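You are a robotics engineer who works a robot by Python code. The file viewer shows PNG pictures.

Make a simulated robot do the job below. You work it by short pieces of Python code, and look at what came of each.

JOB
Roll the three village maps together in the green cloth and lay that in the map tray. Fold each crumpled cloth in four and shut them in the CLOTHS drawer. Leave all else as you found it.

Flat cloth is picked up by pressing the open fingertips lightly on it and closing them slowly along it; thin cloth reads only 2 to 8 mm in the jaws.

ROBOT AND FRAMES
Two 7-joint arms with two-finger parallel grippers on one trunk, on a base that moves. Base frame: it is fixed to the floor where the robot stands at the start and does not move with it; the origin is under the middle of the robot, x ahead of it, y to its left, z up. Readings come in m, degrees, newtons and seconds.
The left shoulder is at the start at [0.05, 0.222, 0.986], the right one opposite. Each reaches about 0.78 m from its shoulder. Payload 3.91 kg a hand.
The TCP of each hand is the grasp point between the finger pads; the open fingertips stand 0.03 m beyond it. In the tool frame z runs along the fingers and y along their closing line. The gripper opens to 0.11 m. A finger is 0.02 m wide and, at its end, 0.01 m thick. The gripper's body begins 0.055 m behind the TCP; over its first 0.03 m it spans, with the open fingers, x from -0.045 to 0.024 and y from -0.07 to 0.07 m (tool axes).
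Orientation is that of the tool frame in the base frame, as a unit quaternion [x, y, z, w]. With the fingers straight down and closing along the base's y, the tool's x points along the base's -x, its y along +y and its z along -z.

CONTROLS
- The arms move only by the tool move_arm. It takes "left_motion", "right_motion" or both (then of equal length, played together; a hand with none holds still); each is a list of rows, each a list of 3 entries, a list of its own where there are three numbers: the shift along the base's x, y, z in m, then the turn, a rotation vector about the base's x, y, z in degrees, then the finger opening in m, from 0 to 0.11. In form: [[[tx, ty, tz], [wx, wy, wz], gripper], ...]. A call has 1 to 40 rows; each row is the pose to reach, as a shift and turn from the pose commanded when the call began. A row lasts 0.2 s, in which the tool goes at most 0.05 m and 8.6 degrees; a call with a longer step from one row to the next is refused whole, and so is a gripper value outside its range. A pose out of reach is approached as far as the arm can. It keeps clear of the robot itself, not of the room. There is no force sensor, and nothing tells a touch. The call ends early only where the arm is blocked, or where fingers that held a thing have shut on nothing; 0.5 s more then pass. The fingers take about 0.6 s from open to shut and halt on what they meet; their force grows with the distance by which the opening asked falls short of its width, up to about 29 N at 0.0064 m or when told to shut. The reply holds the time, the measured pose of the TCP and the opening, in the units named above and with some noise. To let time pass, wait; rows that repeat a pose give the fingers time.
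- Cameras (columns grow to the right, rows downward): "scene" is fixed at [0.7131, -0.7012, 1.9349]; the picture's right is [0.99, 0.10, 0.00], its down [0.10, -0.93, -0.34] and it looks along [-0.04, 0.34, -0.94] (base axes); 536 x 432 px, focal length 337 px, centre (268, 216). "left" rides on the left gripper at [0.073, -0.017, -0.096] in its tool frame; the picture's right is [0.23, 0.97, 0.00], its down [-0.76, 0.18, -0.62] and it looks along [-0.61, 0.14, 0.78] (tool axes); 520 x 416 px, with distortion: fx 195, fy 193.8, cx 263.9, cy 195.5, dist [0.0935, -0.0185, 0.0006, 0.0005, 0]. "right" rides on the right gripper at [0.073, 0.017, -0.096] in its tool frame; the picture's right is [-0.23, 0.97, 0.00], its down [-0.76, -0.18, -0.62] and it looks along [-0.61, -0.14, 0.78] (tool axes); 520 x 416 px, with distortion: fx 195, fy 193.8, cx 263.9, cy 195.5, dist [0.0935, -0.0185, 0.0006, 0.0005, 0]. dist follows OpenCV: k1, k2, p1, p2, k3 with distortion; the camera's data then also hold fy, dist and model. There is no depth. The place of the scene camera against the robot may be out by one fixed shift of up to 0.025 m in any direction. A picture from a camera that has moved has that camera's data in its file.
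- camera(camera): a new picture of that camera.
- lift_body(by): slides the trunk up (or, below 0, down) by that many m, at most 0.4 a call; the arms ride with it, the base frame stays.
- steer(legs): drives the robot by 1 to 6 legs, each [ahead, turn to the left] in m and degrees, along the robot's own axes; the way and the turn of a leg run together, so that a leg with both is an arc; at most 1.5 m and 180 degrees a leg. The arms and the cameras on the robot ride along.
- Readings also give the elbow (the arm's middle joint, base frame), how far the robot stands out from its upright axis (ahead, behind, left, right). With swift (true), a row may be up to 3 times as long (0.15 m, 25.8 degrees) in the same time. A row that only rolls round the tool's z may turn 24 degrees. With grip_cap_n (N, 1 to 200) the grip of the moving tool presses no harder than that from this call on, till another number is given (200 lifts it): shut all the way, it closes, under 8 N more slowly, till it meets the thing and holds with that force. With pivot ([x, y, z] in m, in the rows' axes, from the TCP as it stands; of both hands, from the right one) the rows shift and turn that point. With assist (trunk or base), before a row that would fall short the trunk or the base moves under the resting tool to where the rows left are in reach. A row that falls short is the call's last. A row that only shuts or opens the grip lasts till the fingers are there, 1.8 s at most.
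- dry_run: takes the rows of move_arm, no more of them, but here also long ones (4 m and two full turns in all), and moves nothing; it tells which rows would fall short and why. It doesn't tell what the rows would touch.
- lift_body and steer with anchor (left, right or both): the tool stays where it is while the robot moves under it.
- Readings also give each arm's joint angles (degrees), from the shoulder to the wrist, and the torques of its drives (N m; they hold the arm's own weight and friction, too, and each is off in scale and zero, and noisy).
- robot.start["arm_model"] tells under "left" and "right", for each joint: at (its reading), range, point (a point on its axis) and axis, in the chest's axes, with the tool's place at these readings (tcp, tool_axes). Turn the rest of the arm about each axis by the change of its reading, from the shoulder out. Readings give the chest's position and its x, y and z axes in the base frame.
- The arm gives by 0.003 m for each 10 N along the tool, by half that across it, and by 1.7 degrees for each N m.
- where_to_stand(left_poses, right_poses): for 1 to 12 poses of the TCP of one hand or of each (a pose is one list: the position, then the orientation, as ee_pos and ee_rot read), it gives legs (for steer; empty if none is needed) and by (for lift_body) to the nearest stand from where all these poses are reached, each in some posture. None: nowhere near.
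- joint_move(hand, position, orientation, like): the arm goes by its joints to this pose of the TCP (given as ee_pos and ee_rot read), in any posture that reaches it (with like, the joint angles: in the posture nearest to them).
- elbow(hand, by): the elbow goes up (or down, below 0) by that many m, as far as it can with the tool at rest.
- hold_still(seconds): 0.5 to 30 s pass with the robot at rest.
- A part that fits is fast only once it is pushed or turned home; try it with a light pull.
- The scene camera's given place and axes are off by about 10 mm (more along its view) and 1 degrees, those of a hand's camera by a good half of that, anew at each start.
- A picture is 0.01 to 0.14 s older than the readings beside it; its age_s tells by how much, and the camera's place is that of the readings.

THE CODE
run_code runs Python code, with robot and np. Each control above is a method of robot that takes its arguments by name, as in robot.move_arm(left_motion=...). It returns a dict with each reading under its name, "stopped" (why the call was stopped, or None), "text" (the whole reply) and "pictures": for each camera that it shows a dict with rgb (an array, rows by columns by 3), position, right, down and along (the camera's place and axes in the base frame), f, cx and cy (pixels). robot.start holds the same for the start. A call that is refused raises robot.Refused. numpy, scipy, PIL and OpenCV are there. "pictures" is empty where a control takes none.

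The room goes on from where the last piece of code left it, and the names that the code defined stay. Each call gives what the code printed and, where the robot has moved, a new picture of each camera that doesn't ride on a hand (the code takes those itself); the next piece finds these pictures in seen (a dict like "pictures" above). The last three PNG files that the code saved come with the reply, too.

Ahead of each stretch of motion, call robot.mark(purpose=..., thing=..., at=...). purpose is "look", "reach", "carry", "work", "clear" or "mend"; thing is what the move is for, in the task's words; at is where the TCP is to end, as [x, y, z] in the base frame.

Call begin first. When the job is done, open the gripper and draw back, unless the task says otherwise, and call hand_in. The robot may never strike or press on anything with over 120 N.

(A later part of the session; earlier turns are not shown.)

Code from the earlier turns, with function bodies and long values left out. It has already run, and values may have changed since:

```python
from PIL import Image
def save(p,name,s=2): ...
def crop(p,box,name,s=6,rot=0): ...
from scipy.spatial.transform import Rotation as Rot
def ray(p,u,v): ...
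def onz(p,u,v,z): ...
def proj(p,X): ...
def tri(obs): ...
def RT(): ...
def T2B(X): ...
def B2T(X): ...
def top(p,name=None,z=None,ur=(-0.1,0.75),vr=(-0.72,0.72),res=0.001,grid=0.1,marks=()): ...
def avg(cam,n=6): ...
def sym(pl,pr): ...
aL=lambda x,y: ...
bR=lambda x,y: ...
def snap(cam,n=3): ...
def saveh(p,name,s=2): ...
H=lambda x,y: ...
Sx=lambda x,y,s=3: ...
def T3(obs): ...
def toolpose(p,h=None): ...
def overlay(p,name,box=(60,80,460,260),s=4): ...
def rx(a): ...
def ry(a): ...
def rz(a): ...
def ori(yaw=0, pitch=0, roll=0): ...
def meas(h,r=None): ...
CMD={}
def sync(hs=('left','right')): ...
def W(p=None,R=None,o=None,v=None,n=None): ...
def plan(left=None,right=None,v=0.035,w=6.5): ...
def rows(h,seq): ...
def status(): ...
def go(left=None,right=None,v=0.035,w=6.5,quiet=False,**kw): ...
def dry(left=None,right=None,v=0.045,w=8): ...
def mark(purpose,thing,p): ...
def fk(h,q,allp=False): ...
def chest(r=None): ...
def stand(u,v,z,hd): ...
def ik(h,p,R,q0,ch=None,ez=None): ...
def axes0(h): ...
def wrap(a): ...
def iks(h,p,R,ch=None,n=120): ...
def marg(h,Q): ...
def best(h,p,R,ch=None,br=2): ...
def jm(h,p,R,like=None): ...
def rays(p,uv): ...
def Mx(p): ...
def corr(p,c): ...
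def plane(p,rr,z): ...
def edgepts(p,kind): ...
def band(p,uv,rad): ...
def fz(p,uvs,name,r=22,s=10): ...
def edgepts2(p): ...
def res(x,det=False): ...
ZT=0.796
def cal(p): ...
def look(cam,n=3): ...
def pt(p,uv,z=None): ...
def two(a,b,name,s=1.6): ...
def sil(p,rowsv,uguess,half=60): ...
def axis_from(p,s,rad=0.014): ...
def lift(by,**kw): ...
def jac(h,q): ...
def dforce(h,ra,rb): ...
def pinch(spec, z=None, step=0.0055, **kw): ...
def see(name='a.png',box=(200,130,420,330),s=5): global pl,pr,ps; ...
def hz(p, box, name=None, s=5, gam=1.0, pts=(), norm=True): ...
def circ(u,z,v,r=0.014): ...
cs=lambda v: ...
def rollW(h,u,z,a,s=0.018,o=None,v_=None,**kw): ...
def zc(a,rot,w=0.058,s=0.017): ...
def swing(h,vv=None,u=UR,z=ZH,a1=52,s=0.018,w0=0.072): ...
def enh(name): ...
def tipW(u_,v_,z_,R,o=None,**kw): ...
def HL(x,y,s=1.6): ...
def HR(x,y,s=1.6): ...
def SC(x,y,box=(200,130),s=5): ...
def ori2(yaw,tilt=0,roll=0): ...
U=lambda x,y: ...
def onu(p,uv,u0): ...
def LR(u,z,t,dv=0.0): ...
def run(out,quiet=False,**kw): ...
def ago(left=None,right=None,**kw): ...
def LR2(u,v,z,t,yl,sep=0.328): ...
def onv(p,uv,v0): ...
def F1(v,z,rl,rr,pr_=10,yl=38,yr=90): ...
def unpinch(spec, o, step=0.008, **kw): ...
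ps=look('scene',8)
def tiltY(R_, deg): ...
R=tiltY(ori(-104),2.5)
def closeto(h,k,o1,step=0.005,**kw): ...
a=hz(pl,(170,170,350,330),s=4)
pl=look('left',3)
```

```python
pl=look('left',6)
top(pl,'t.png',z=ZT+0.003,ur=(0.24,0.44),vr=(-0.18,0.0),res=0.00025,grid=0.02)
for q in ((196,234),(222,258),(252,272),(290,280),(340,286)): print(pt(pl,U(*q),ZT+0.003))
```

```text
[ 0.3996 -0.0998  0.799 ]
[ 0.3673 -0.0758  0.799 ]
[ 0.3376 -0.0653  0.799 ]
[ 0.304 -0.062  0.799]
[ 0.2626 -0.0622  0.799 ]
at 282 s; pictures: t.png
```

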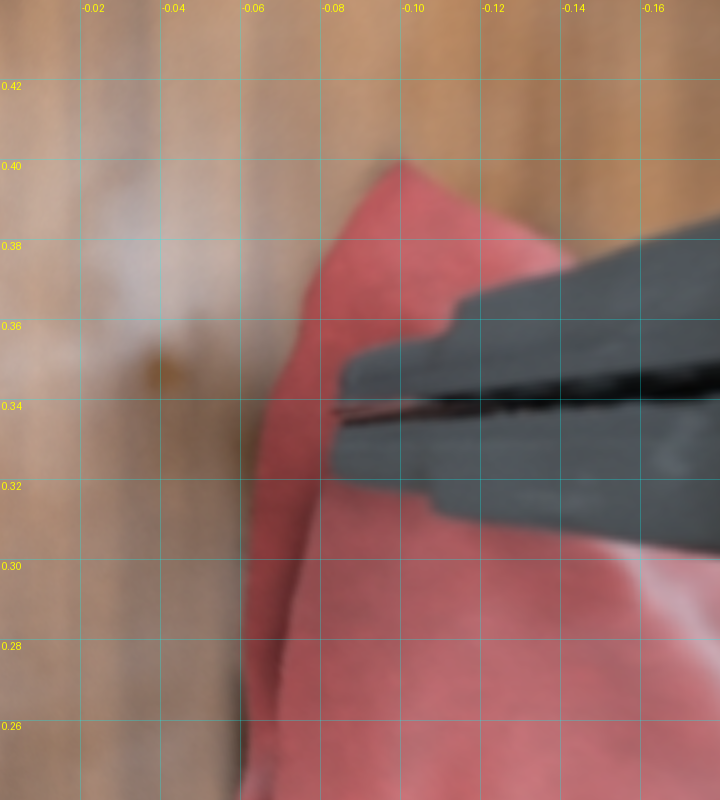

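```python
R=tiltY(ori(-105),0.9)
mark('mend','far end of the half-folded red cloth',[0.341,-0.087,0.831])
go(left=[tipW(0.336,-0.076,0.810,R,v=0.025)],right=[tipW(0.342,-0.228,0.83,ori(90),v=0.025)],quiet=True)
go(left=[tipW(0.338,-0.080,0.810,R,0.04,n=2),tipW(0.341,-0.087,0.809,R,0.076,n=2),tipW(0.341,-0.087,0.7995,R,0.076,v=0.006)])
pl=look('left',3); a=hz(pl,(150,170,370,330),s=4)
closeto('left',-1,0.046)
pl=look('left',3); Image.fromarray(np.hstack([a,hz(pl,(150,170,370,330),s=4)])).save('h.png')
```

```text
left [ 0.3414 -0.0871  0.8318] err mm [-0.1  0.   2.3] deg 0.4 open 0.0744 q [84.8, -0.8, -111.9, 55.8, 98.8, -69.4, -47.4] el [0.18 0.13 1.12]
right [ 0.3417 -0.2283  0.8599] err mm [-0.3 -0.3 -0.1] deg 0.3 open 0.0034 q [75.0, 29.9, -86.6, 77.5, 78.2, -83.3, -43.7] el [ 0.13 -0.42  1.09]
t 284.5 stopped None chest [-0.168  -0.0584  1.1565]
left [ 0.3264 -0.0832  0.8317] err mm [-0.5 -0.   2.2] deg 0.4 open 0.0444 q [85.8, 1.7, -112.4, 62.6, 97.3, -68.4, -42.9] el [0.19 0.14 1.13]
right [ 0.3419 -0.2284  0.8596] err mm [-0.1 -0.4 -0.4] deg 0.3 open 0.0034 q [74.9, 29.9, -86.6, 77.5, 78.2, -83.3, -43.7] el [ 0.13 -0.42  1.09]
t 286.3 stopped None chest [-0.1677 -0.0584  1.1564]
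at 286 s; pictures: scene, h.png
```

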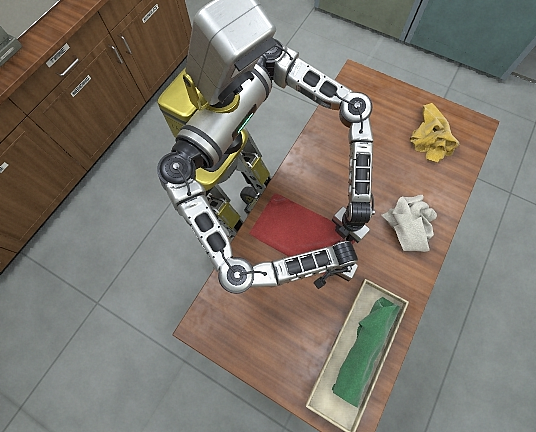

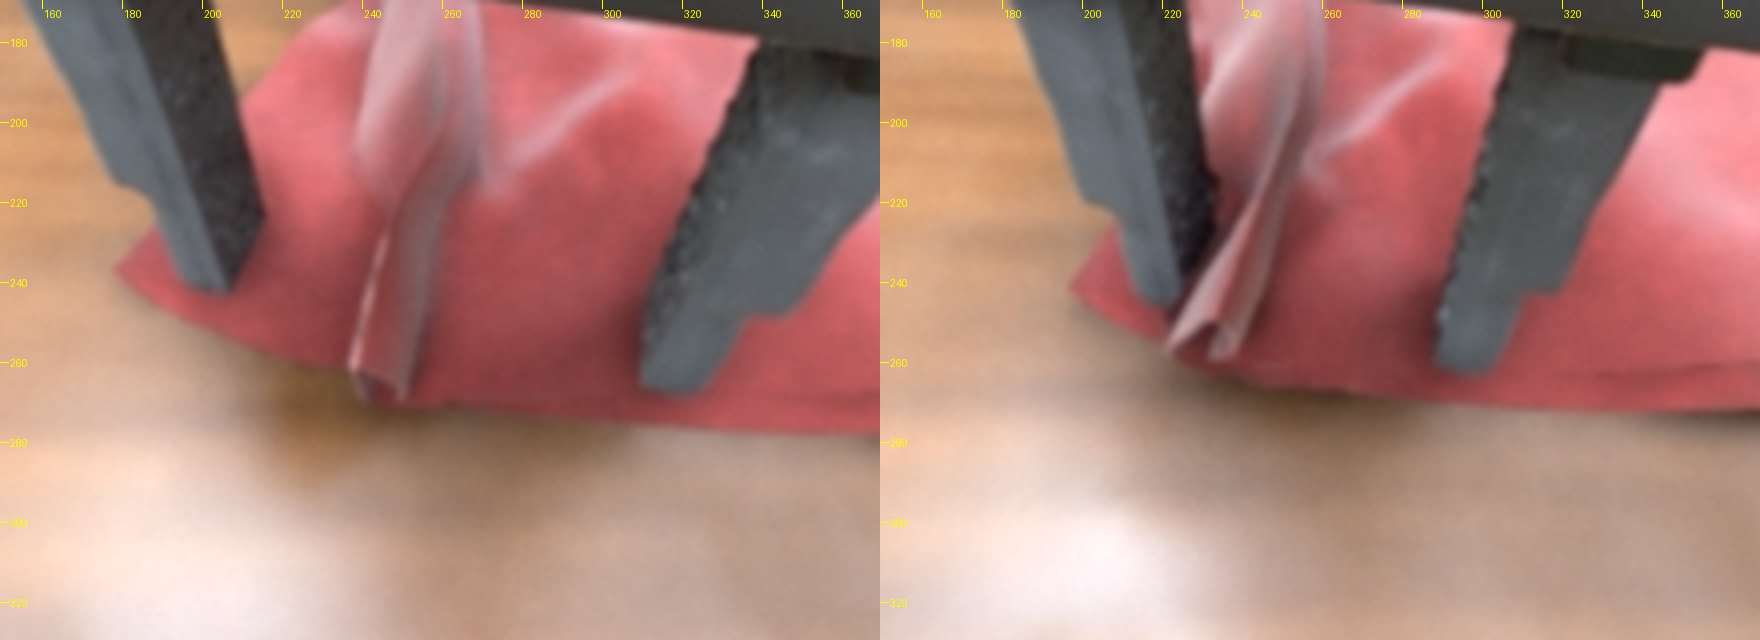

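```python
def tips(h):
    p,R_,o=meas(h); c=p+0.03*R_[:,2]; d=(o/2+0.004)*R_[:,1]
    print(h,'tilt deg (+y finger lower) %.2f'%np.degrees(-R_[2,1]),'tilt x %.2f'%np.degrees(-R_[2,0]),'+y tip',np.round(c+d,4),'-y tip',np.round(c-d,4))
tips('left')
pl=look('left',6); hz(pl,(150,170,520,340),'h.png',s=4)
```

```text
left tilt deg (+y finger lower) 0.51 tilt x 0.00 +y tip [ 0.3515 -0.0899  0.8015] -y tip [ 0.3008 -0.0765  0.8019]
at 286 s; pictures: h.png
```

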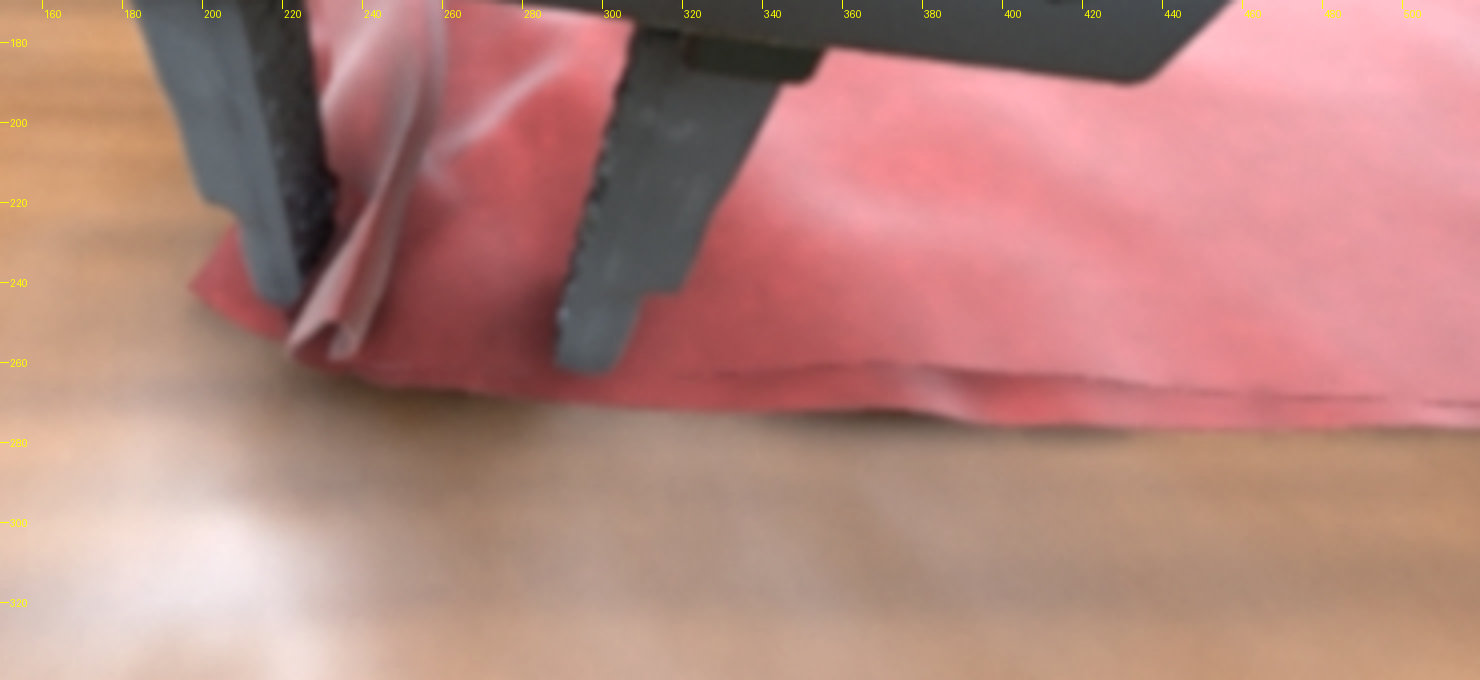

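```python
R=tiltY(ori(-105),0.45); p=CMD['left'][0]+0.03*CMD['left'][1][:,2]
go(left=[tipW(p[0],p[1],0.7985,R,0.046)],quiet=True); tips('left')
closeto('left',-1,0.026,quiet=True); tips('left')
pl=look('left',3); a=hz(pl,(150,170,370,330),s=4)
pinch({'left':-1},step=0.005); tips('left')
pl=look('left',3); Image.fromarray(np.hstack([a,hz(pl,(150,170,370,330),s=4)])).save('h.png')
```

```text
left tilt deg (+y finger lower) 0.51 tilt x 0.00 +y tip [ 0.3517 -0.09    0.8014] -y tip [ 0.301  -0.0766  0.8018]
left tilt deg (+y finger lower) 0.26 tilt x 0.00 +y tip [ 0.3322 -0.085   0.8016] -y tip [ 0.3013 -0.0768  0.8018]
left [ 0.3073 -0.0788  0.8318] err mm [ 0.8 -1.   3.2] deg 0.7 open 0.0038 q [88.1, 4.2, -114.8, 70.7, 96.9, -65.6, -37.7] el [0.19 0.16 1.14]
right [ 0.3417 -0.2277  0.8596] err mm [-0.3  0.3 -0.4] deg 0.2 open 0.0034 q [75.0, 29.9, -86.6, 77.6, 78.3, -83.4, -43.7] el [ 0.13 -0.42  1.09]
t 289.3 stopped None chest [-0.1677 -0.0584  1.1553]
left tilt deg (+y finger lower) -0.15 tilt x 0.20 +y tip [ 0.313  -0.0804  0.8018] -y tip [ 0.3016 -0.0774  0.8018]
at 289 s; pictures: scene, h.png
```

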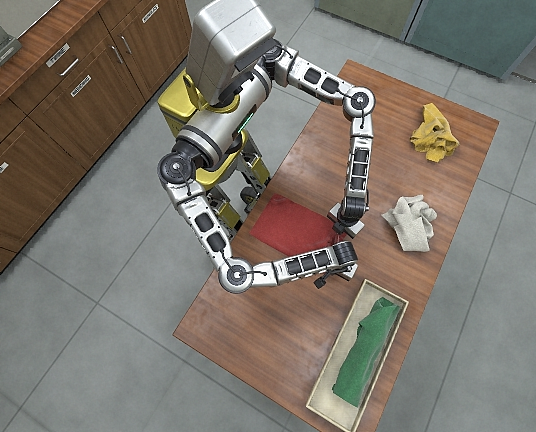

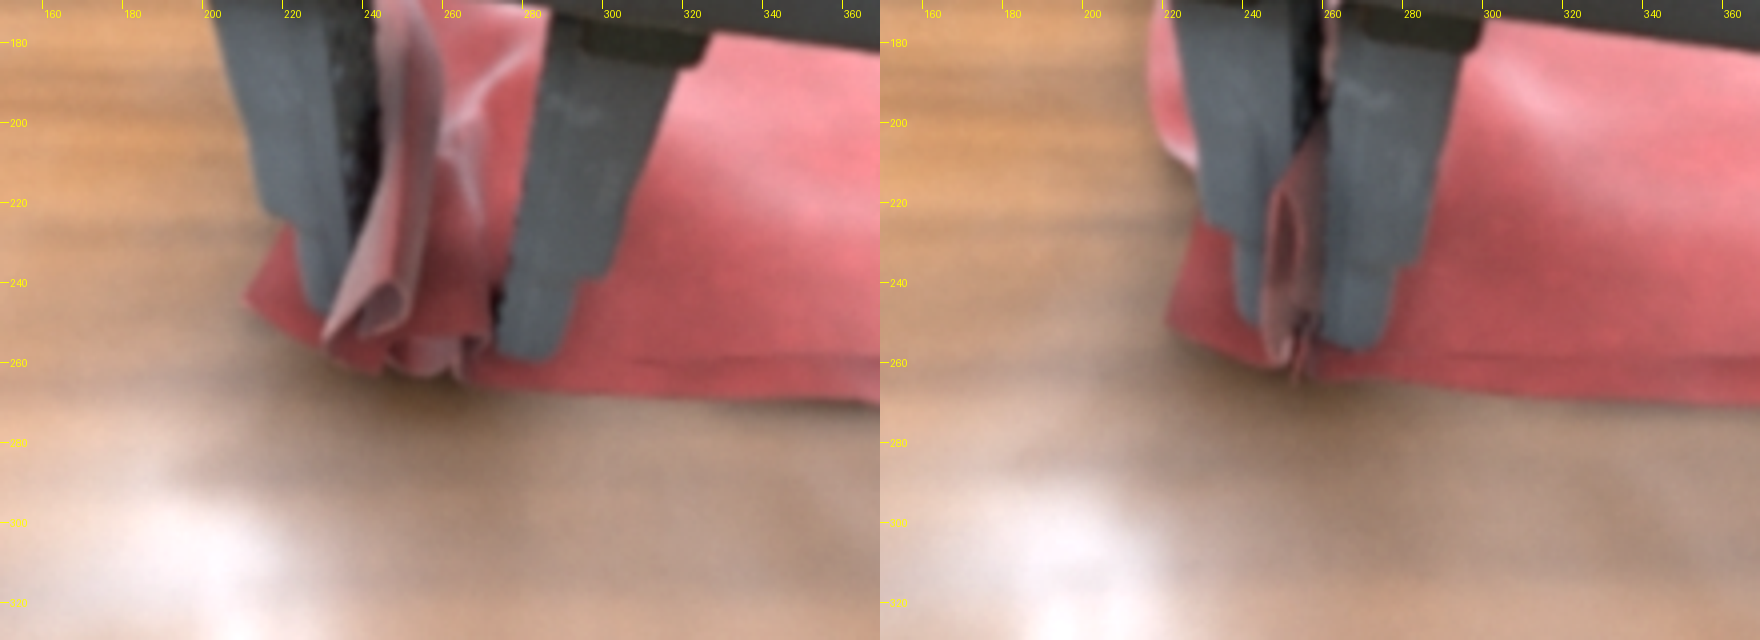

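```python
mark('work','red cloth, second fold',[0.30,-0.06,0.90])
go(left=[tipW(0.285,-0.068,0.865,ori(-93))],right=[tipW(0.315,-0.226,0.895,ori(90))],v=0.028)
see(box=(230,130,450,330),s=4)
```

```text
left [ 0.2841 -0.0688  0.8961] err mm [-0.9 -0.8  1.1] deg 0.4 open 0.0036 q [97.2, 9.5, -112.9, 84.0, 99.9, -69.2, -20.3] el [0.18 0.18 1.18]
right [ 0.3149 -0.2248  0.9241] err mm [-0.1  1.2 -0.9] deg 0.1 open 0.0034 q [80.9, 34.7, -84.6, 89.4, 82.6, -90.2, -37.3] el [ 0.13 -0.44  1.12]
t 290.6 stopped None chest [-0.1673 -0.0584  1.1546]
at 291 s; pictures: scene, a.png, s.png
```

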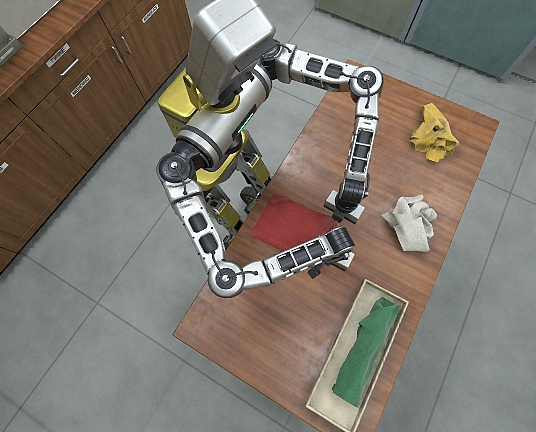

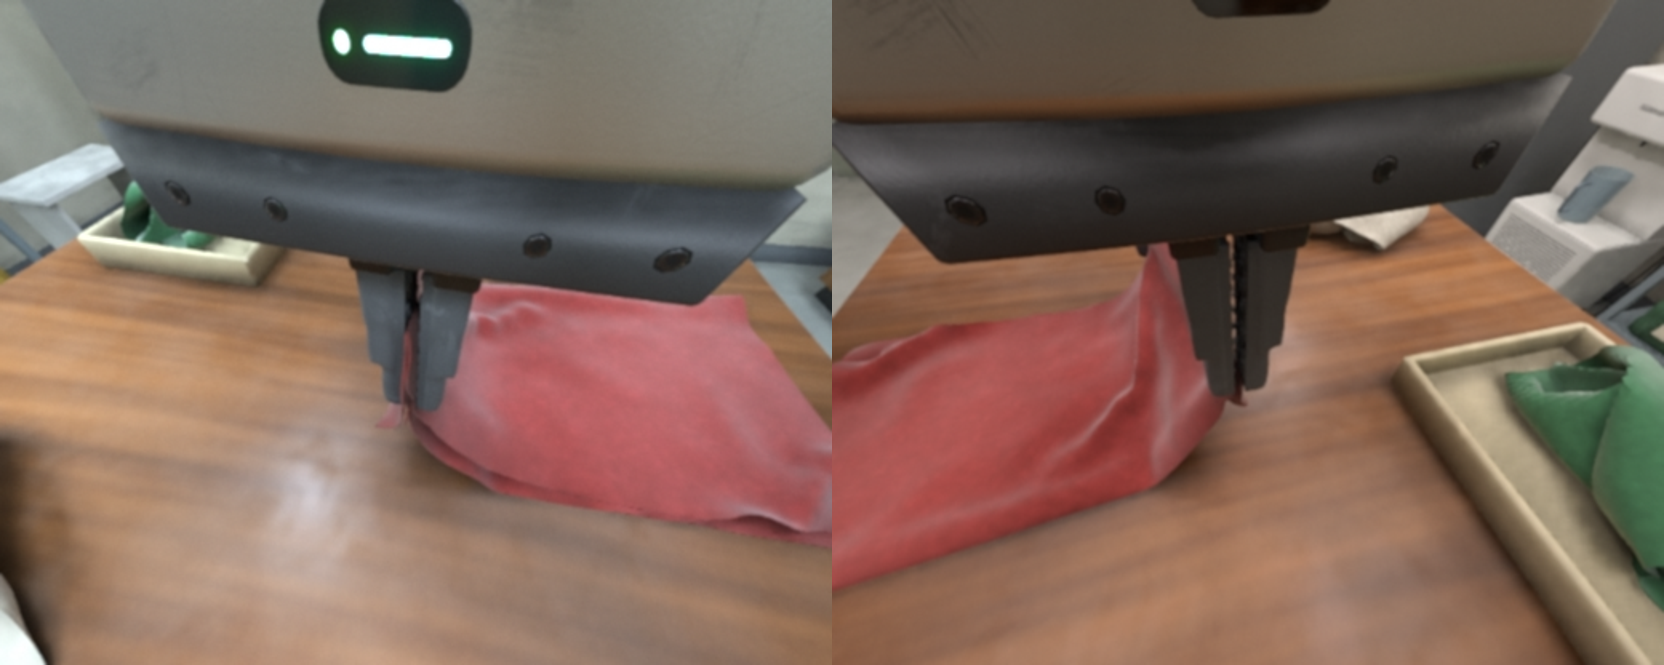

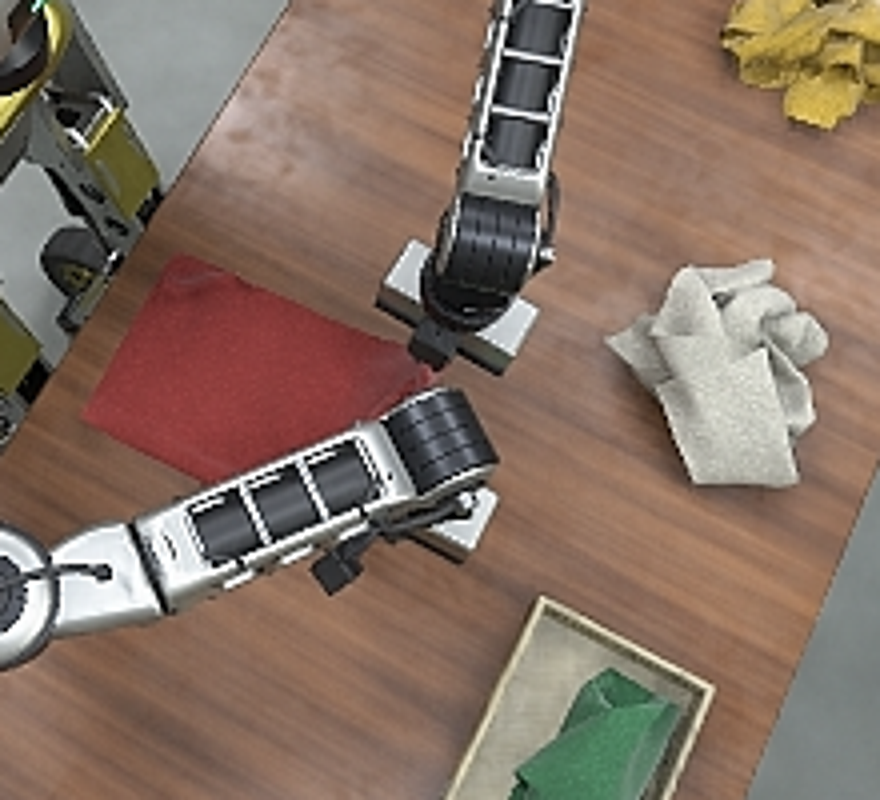

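```python
mark('work','red cloth, second fold',[0.125,0.03,0.97])
def F2(u,v,z,pit,du=0.0,dz=-0.04,rl=-6,rr=10,sep=0.158):
    return tipW(u+du,v+sep,z+dz,ori(-90,pit,rl)),tipW(u,v,z,ori(90,pit,rr))
pts=[(0.30,-0.21,1.03,12,-0.015,-0.037,-4,4),(0.31,-0.14,1.14,22,0,-0.04,-6,8),(0.355,-0.02,1.15,26,0,-0.04,-6,13),(0.385,0.03,1.14,28,0,-0.04,-6,15),(0.335,0.03,1.113,23,0.003,-0.04,-6,14),(0.24,0.03,1.05,14,0.01,-0.038,-6,12),(0.16,0.03,0.977,5,0.014,-0.037,-6,10),(0.125,0.03,0.94,0,0.014,-0.037,-6,10)]
L=[F2(*p)[0] for p in pts]; Rr=[F2(*p)[1] for p in pts]
ago(left=L,right=Rr,v=0.028,w=6)
see(box=(250,100,470,300),s=4)
top(ps,'t.png',z=ZT+0.005,ur=(0.0,0.45),vr=(-0.1,0.35),res=0.0005,grid=0.05)
```

```text
19 rows; every row is in reach
left [0.1383 0.1907 0.9335] err mm [-0.7 -0.5  0.7] deg 0.4 open 0.0036 q [109.3, 77.3, -118.9, 136.3, 88.6, -74.7, -30.9] el [-0.02  0.45  1.17]
right [0.1253 0.0254 0.9692] err mm [ 0.3  0.6 -0.3] deg 0.3 open 0.0034 q [83.4, 3.7, -84.4, 109.5, 82.9, -87.5, 13.6] el [ 0.17 -0.29  1.12]
t 296.7 stopped None chest [-0.1675 -0.0584  1.1552]
at 297 s; pictures: scene, a.png, s.png, t.png
```

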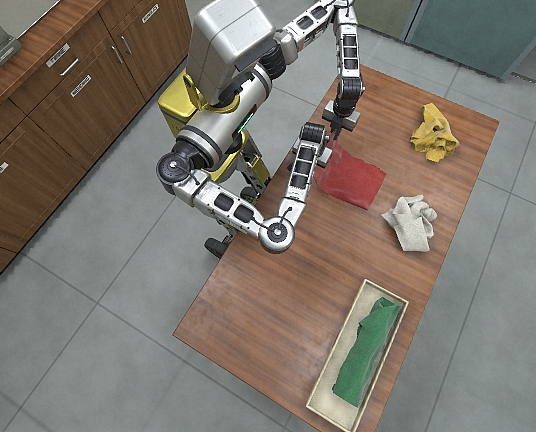

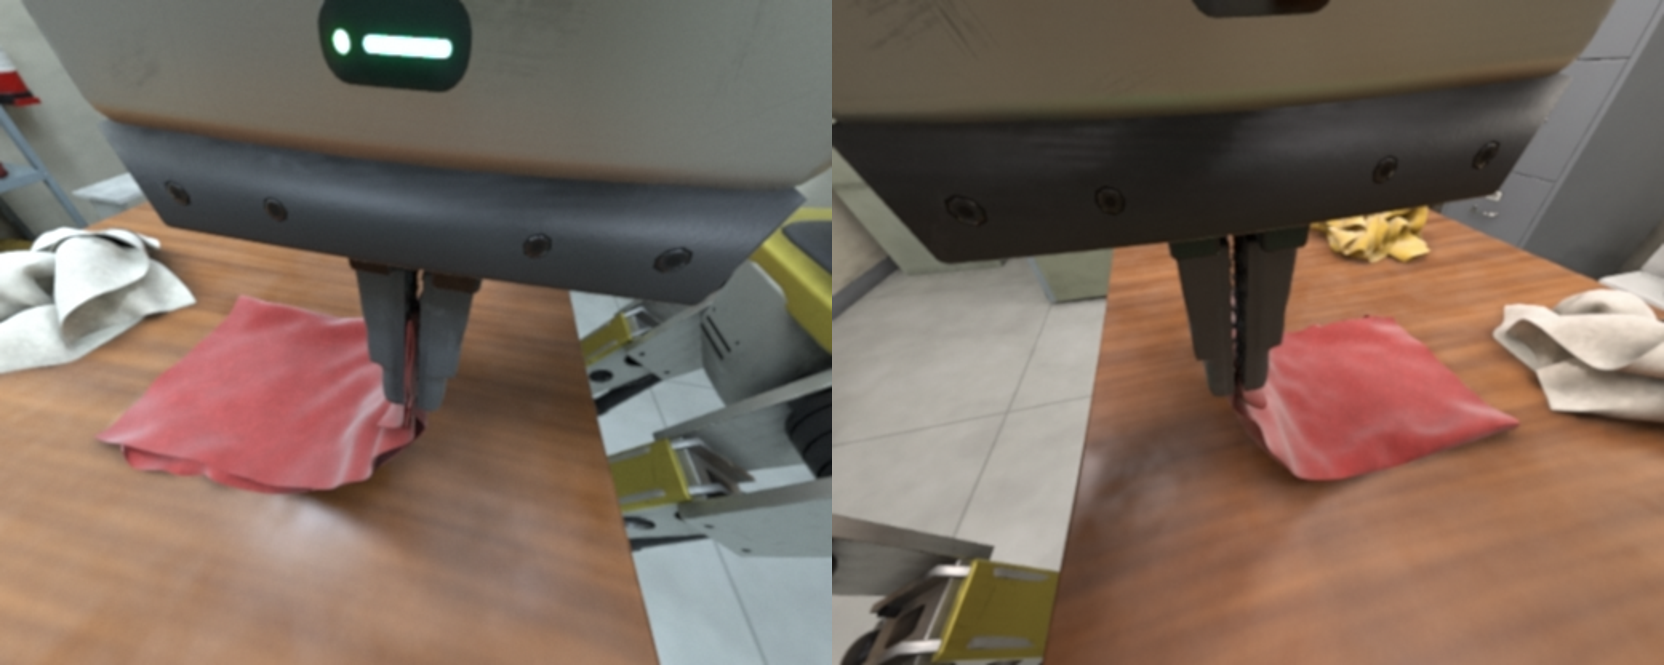

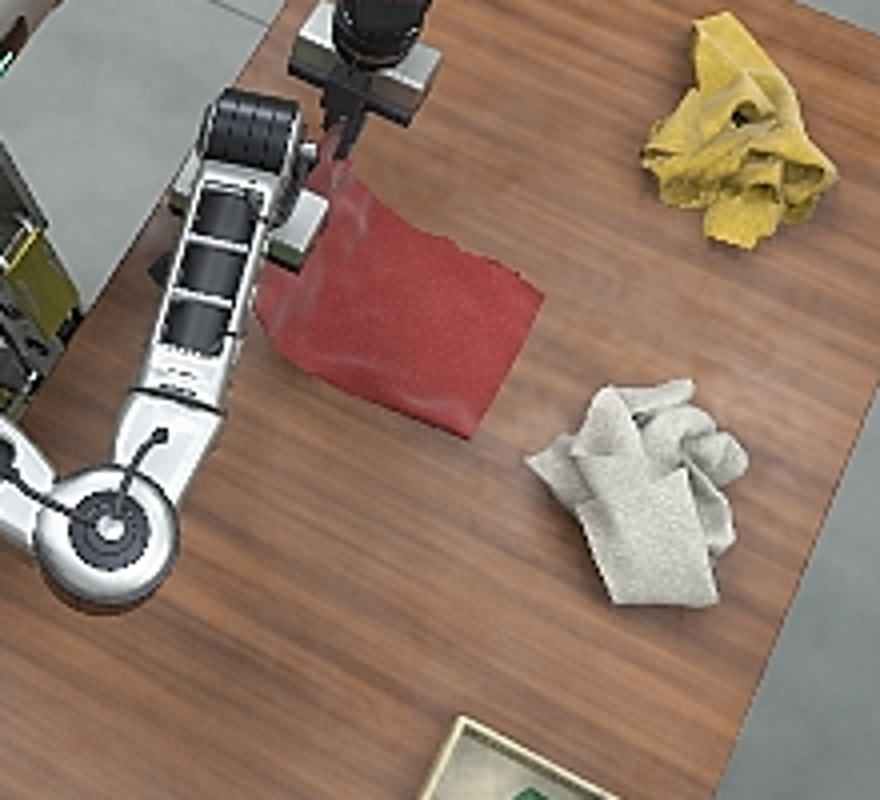

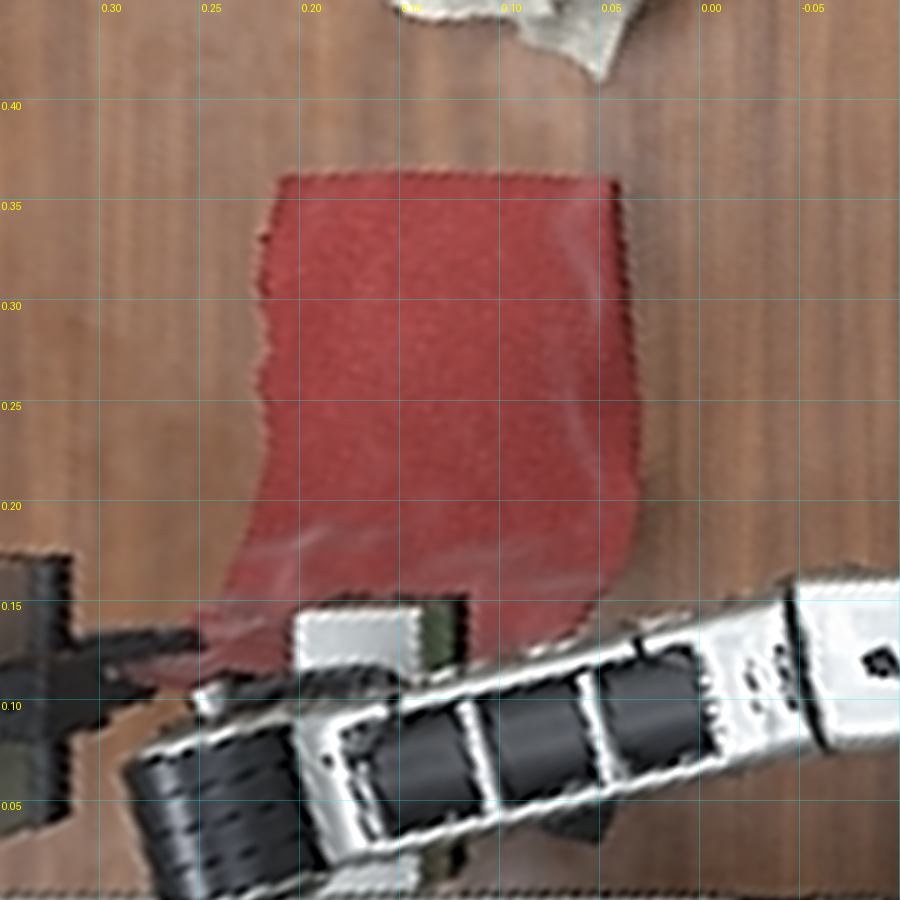

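```python
mark('work','red cloth, second fold',[0.307,0.045,0.833])
L=[tipW(0.158,0.192,0.893,ori(-90,0,-5)),tipW(0.212,0.196,0.858,ori(-90,0,-3)),tipW(0.263,0.20,0.818,ori(-90)),tipW(0.265,0.20,0.8030,ori(-90),v=0.012)]
Rr=[tipW(0.155,0.035,0.93,ori(90,0,8)),tipW(0.235,0.04,0.877,ori(90,0,5)),tipW(0.305,0.044,0.820,ori(90,0,2)),tipW(0.307,0.044,0.8030,ori(90,0,2),v=0.012)]
ago(left=L,right=Rr,v=0.026,w=6); tips('left'); tips('right')
see(box=(250,100,470,300),s=4)
```

```text
7 rows; every row is in reach
left [0.2647 0.1995 0.8337] err mm [-0.3 -0.5  0.7] deg 0.4 open 0.0036 q [94.2, 53.1, -121.4, 102.0, 86.5, -61.7, -39.6] el [0.09 0.38 1.16]
right [0.3066 0.0432 0.8337] err mm [-0.4  0.3  0.7] deg 0.2 open 0.0034 q [74.2, -13.5, -93.2, 47.5, 79.3, -78.3, -29.6] el [ 0.15 -0.2   1.08]
t 299.4 stopped None chest [-0.168  -0.0586  1.1558]
left tilt deg (+y finger lower) -0.22 tilt x 0.29 +y tip [0.2706 0.1993 0.8037] -y tip [0.259  0.1994 0.8037]
right tilt deg (+y finger lower) -0.09 tilt x 2.13 +y tip [0.3009 0.0443 0.8037] -y tip [0.3123 0.0444 0.8037]
at 299 s; pictures: scene, a.png, s.png
```

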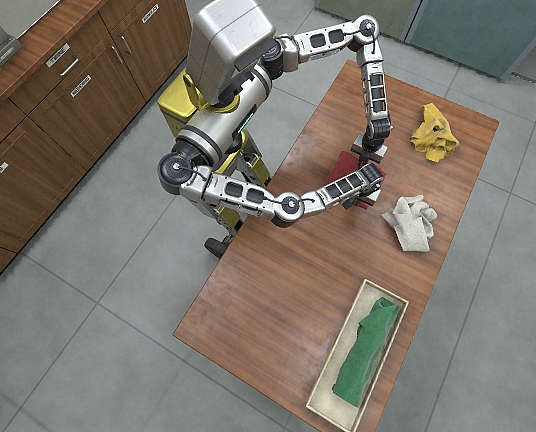

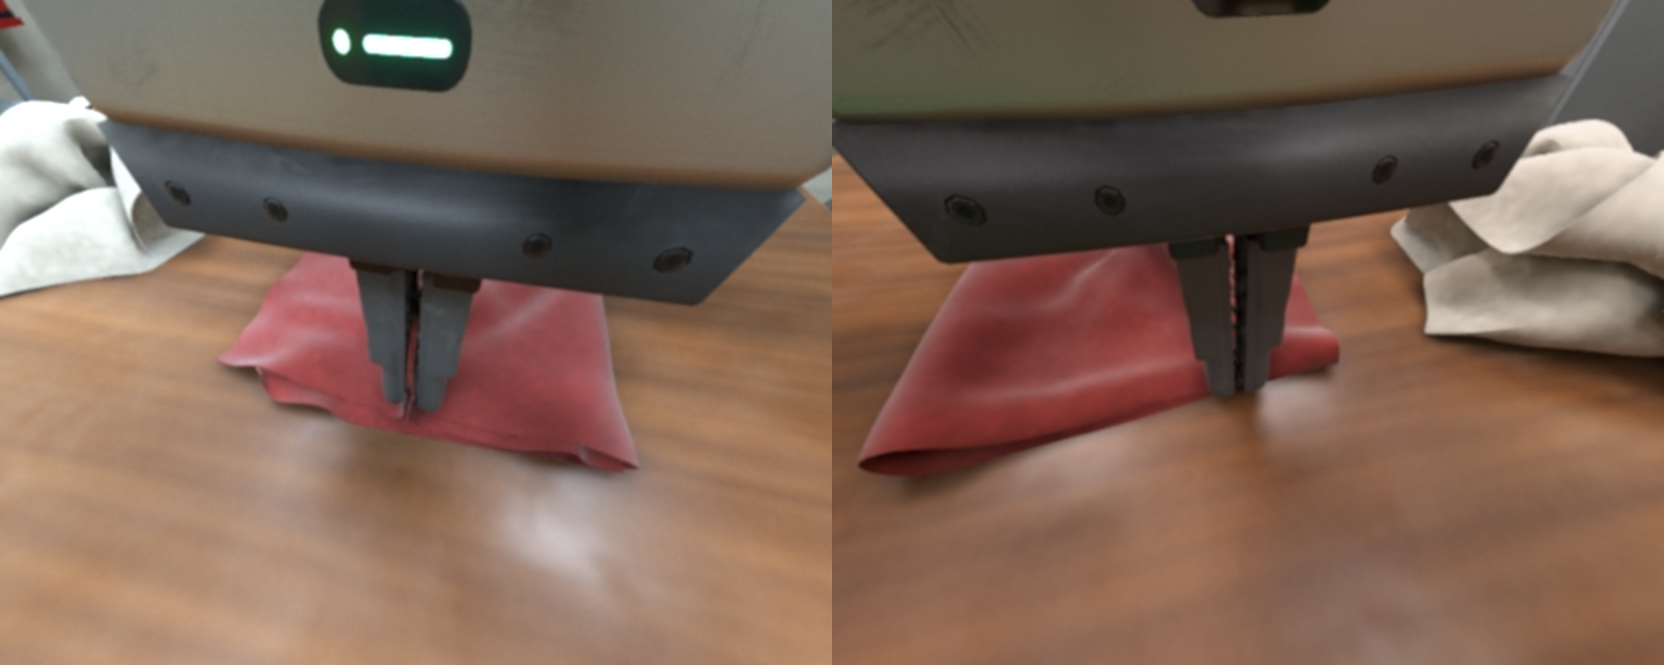

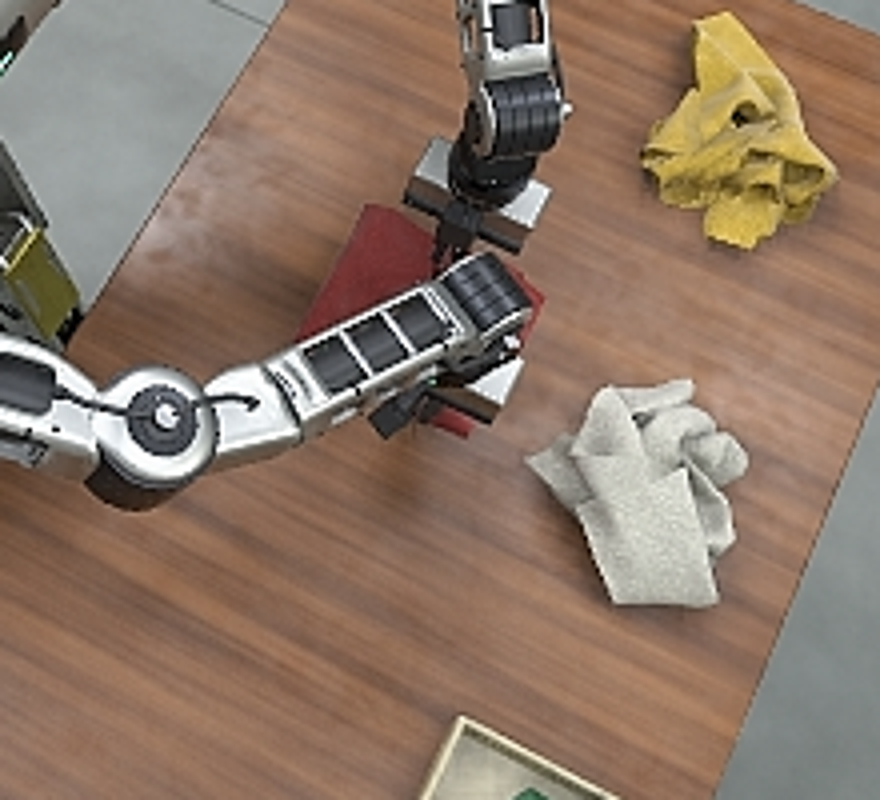

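```python
for h in ('left','right'): pass
go(left=[tipW(0.265,0.201,0.8022,ori(-90))],right=[tipW(0.307,0.046,0.8024,ori(90,0,2))],quiet=True)
mark('clear','red cloth',[0.325,0.03,0.89])
unpinch({'left':-1,'right':1},{'left':0.076,'right':0.042},step=0.009,quiet=True)
pl=look('left',3); a=hz(pl,(110,170,420,330),s=3)
go(left=[W(CMD['left'][0]+[0,0,0.04])],right=[W(CMD['right'][0]+[0,-0.01,0.045])],v=0.03)
see(box=None)
Image.fromarray(a).save('h.png')
```

```text
left [0.3005 0.2012 0.8726] err mm [-1.   0.2  0.4] deg 0.3 open 0.0761 q [96.9, 50.4, -117.7, 95.1, 92.8, -67.5, -45.4] el [0.1  0.38 1.17]
right [0.3272 0.0347 0.877 ] err mm [ 0.7 -0.3 -0.4] deg 0.2 open 0.0415 q [78.1, -13.1, -89.3, 45.6, 80.6, -82.8, -32.7] el [ 0.16 -0.2   1.1 ]
t 303.1 stopped None chest [-0.1674 -0.0584  1.1576]
at 303 s; pictures: scene, a.png, h.png
```

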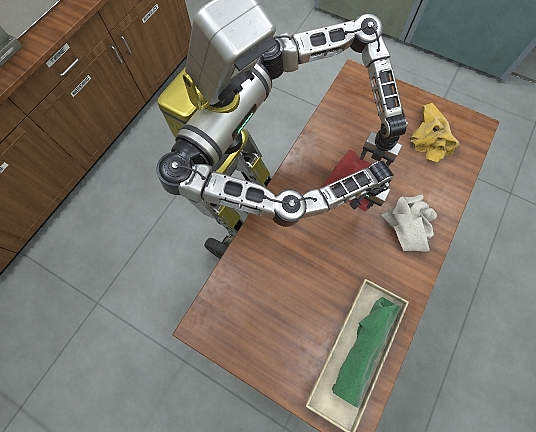

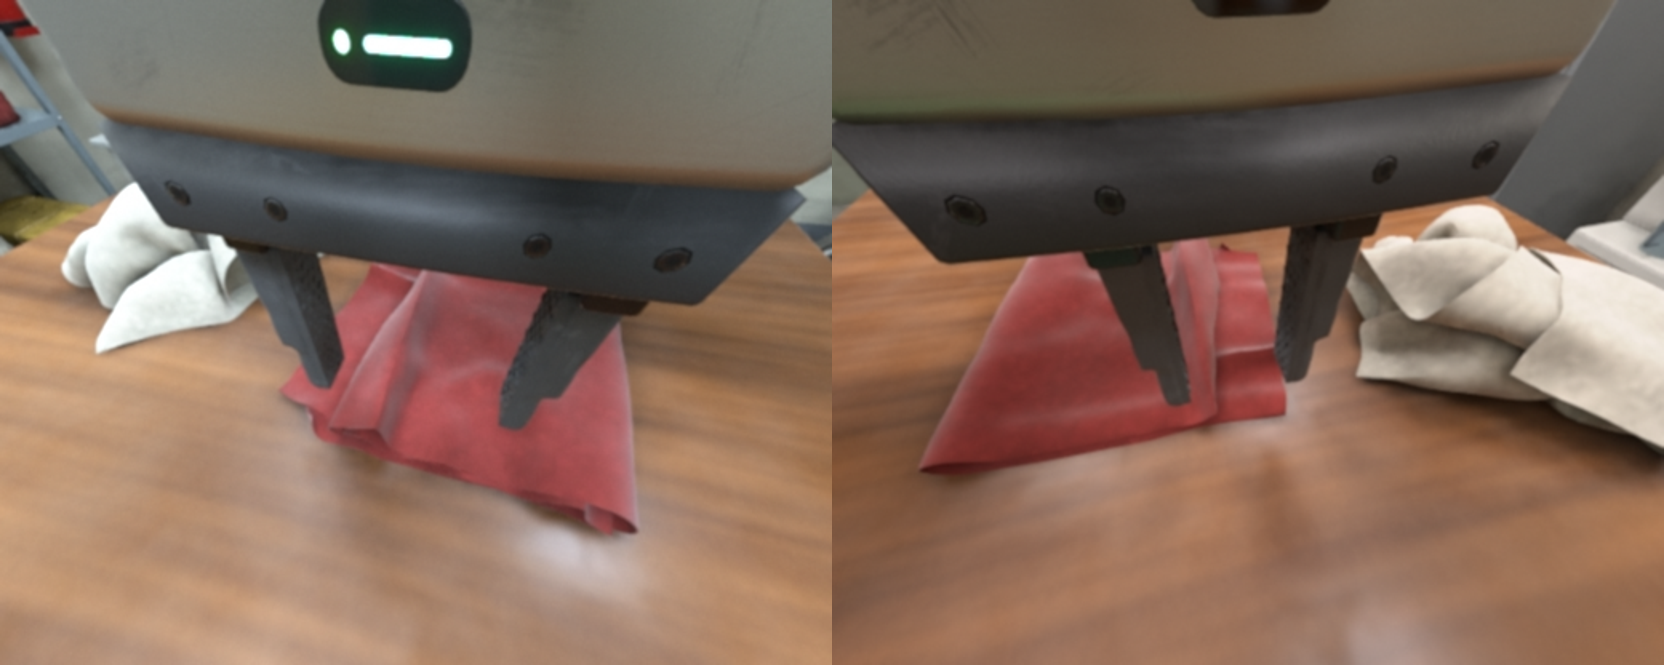

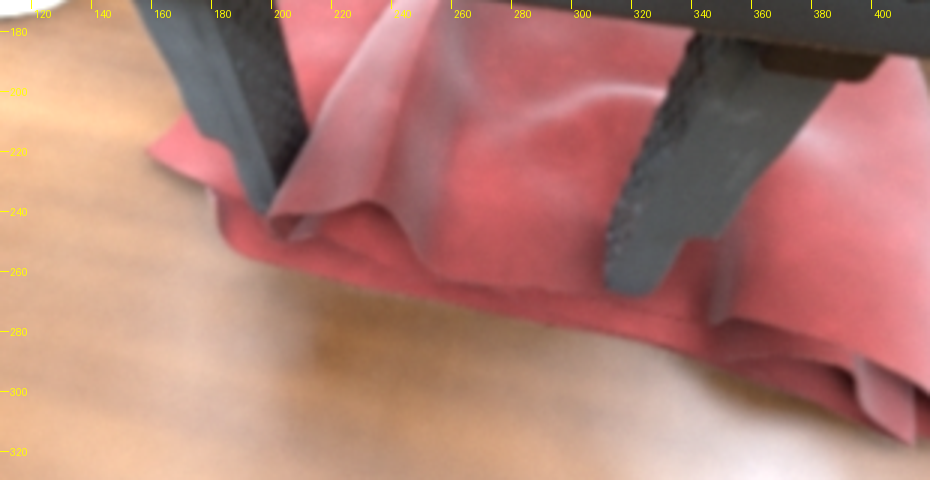

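```python
pl=look('left',10); pr=look('right',10); ps=look('scene',8)
hz(pl,(160,150,410,345),'h.png',s=5,gam=1.1)
hz(pr,(40,140,310,310),'h2.png',s=5,gam=1.1)
top(pl,'t.png',z=ZT+0.008,ur=(0.14,0.40),vr=(0.0,0.26),res=0.0003,grid=0.02)
```

```text
at 303 s; pictures: h.png, h2.png, t.png
```

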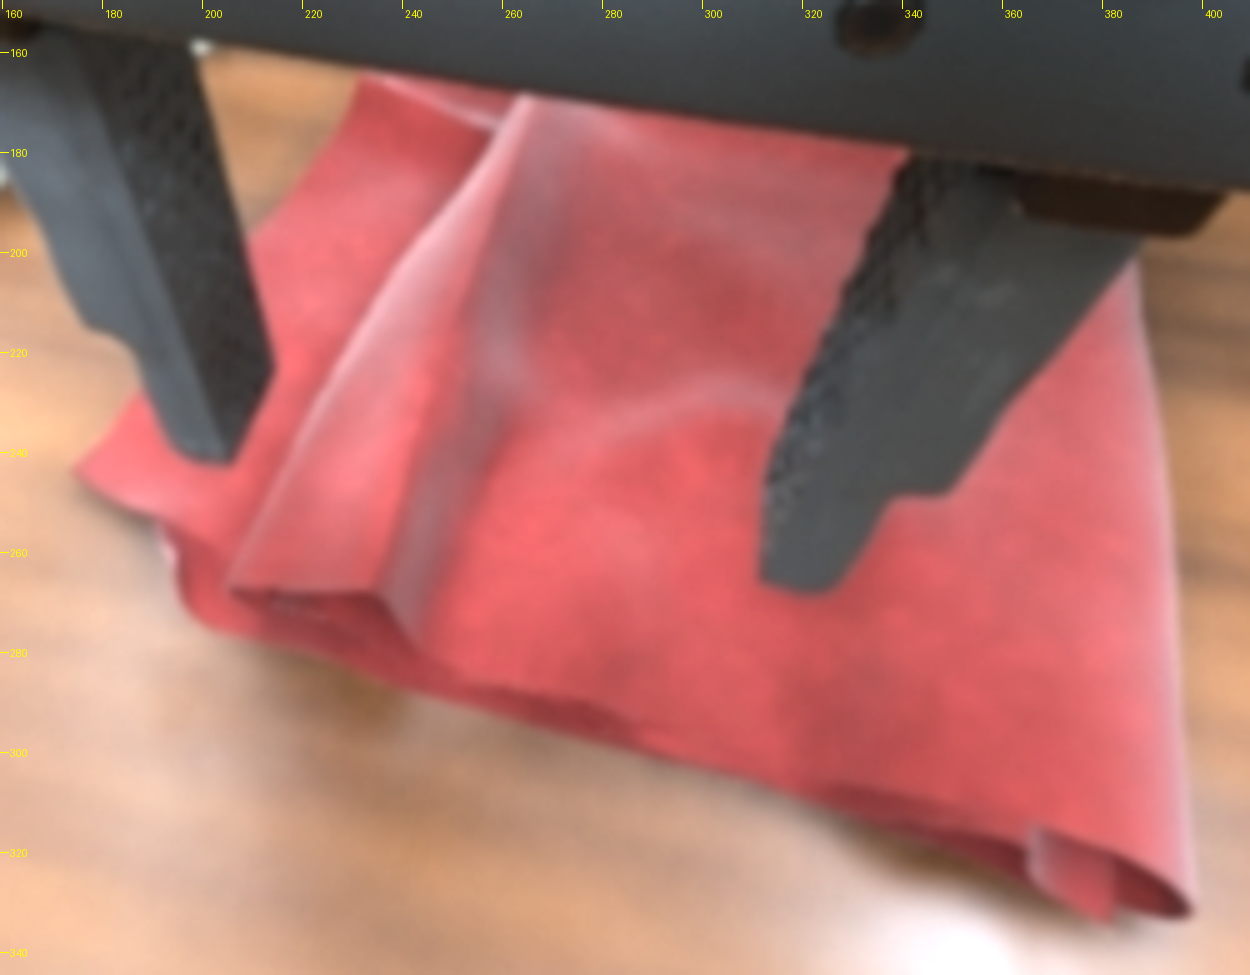

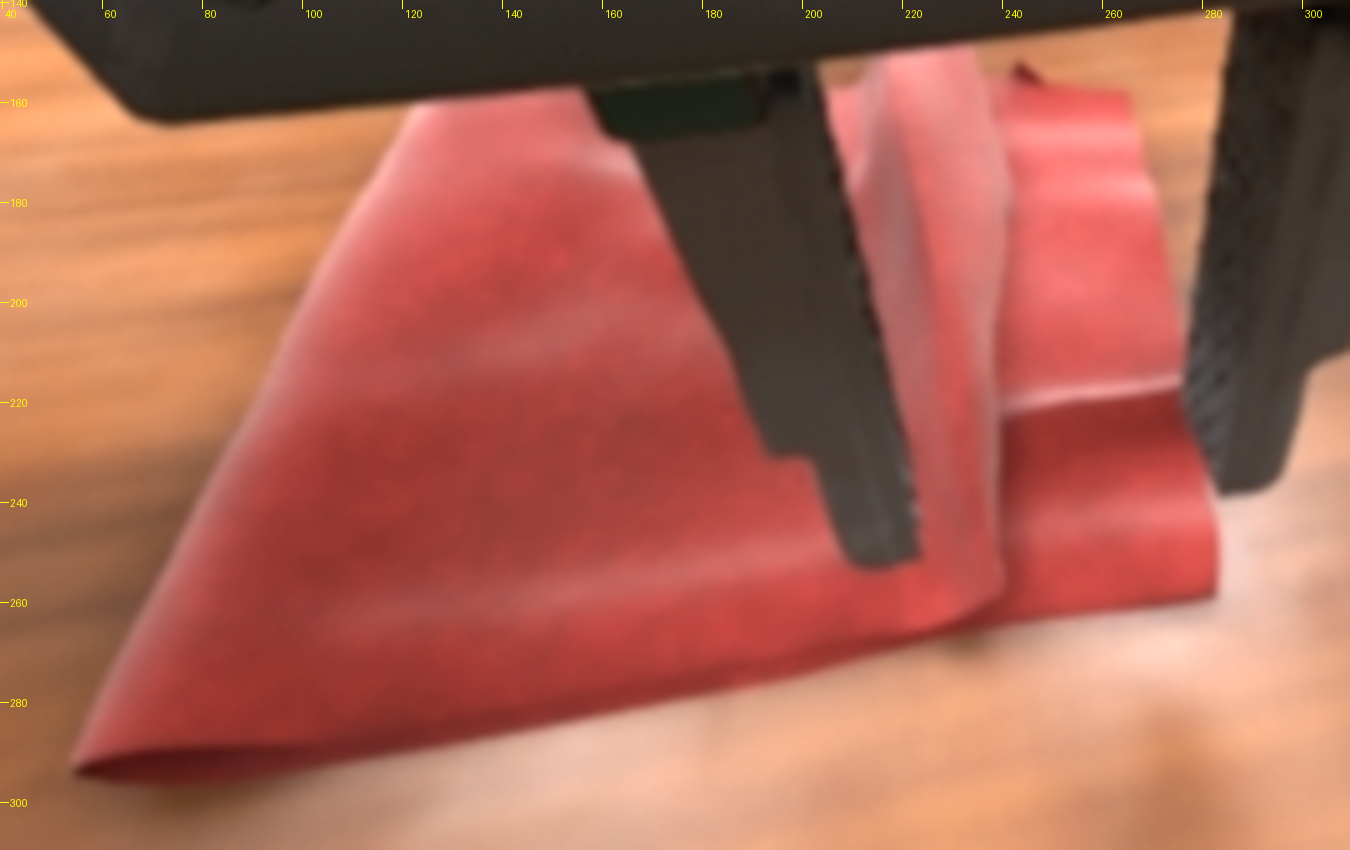

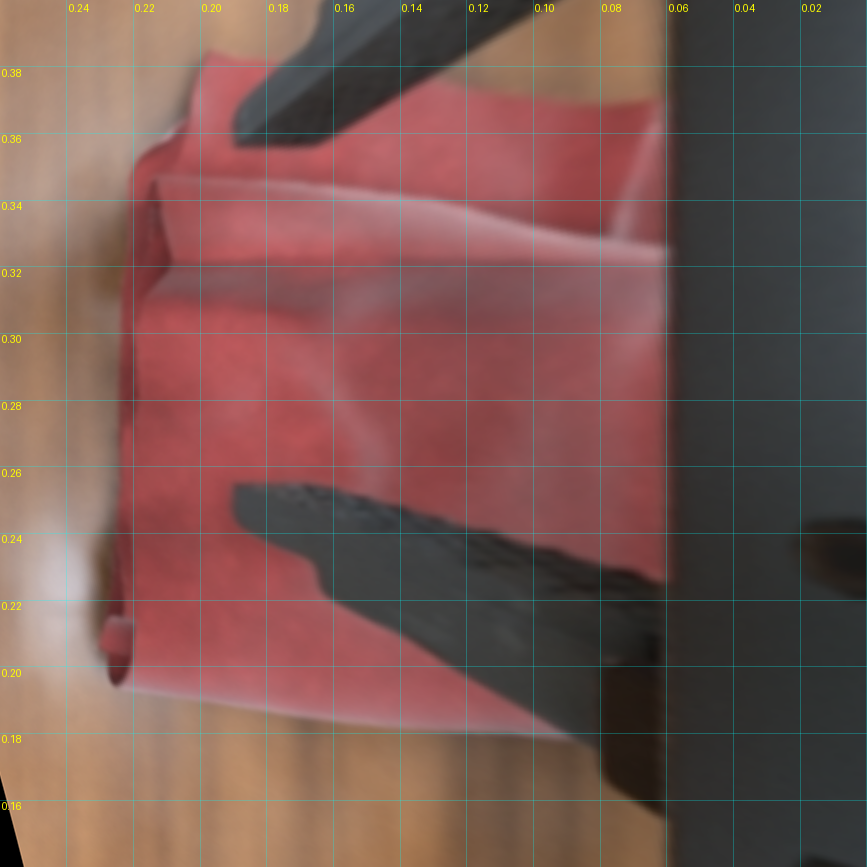

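```python
R=ori(-4)
P=np.array([0.2005,0.188])
mark('reach','folded red cloth',[P[0],P[1],0.834])
L=[tipW(0.24,0.195,0.86,ori(-45),0.055),tipW(P[0],P[1],0.832,R,0.044)]
Rr=[tipW(0.32,-0.05,0.90,ori(70,6,2),0.042),tipW(0.31,-0.13,0.93,ori(45,14,5),0.042)]
ago(left=L,right=Rr,v=0.035,w=7.8)
pl=look('left',6); pr=look('right',8); ps=look('scene',8)
top(pl,'t.png',z=ZT+0.008,ur=(0.14,0.34),vr=(0.08,0.28),res=0.00025,grid=0.02,marks=[P])
hz(pr,(180,140,420,300),'h.png',s=5,gam=1.3)
top(ps,'t2.png',z=ZT+0.01,ur=(0.10,0.65),vr=(-0.1,0.3),res=0.0006,grid=0.05)
```

```text
13 rows; every row is in reach
left [0.2002 0.1879 0.8625] err mm [-0.3 -0.1  0.5] deg 0.3 open 0.0451 q [98.9, 60.6, -122.6, 119.8, 80.8, -66.3, 57.5] el [0.06 0.41 1.17]
right [ 0.3031 -0.1324  0.9587] err mm [ 0.4  0.2 -0.3] deg 0.1 open 0.0415 q [84.7, 28.3, -86.1, 100.8, 74.1, -82.9, 25.6] el [ 0.14 -0.41  1.13]
t 306.1 stopped None chest [-0.1675 -0.0583  1.1568]
at 306 s; pictures: scene, t.png, h.png, t2.png
```

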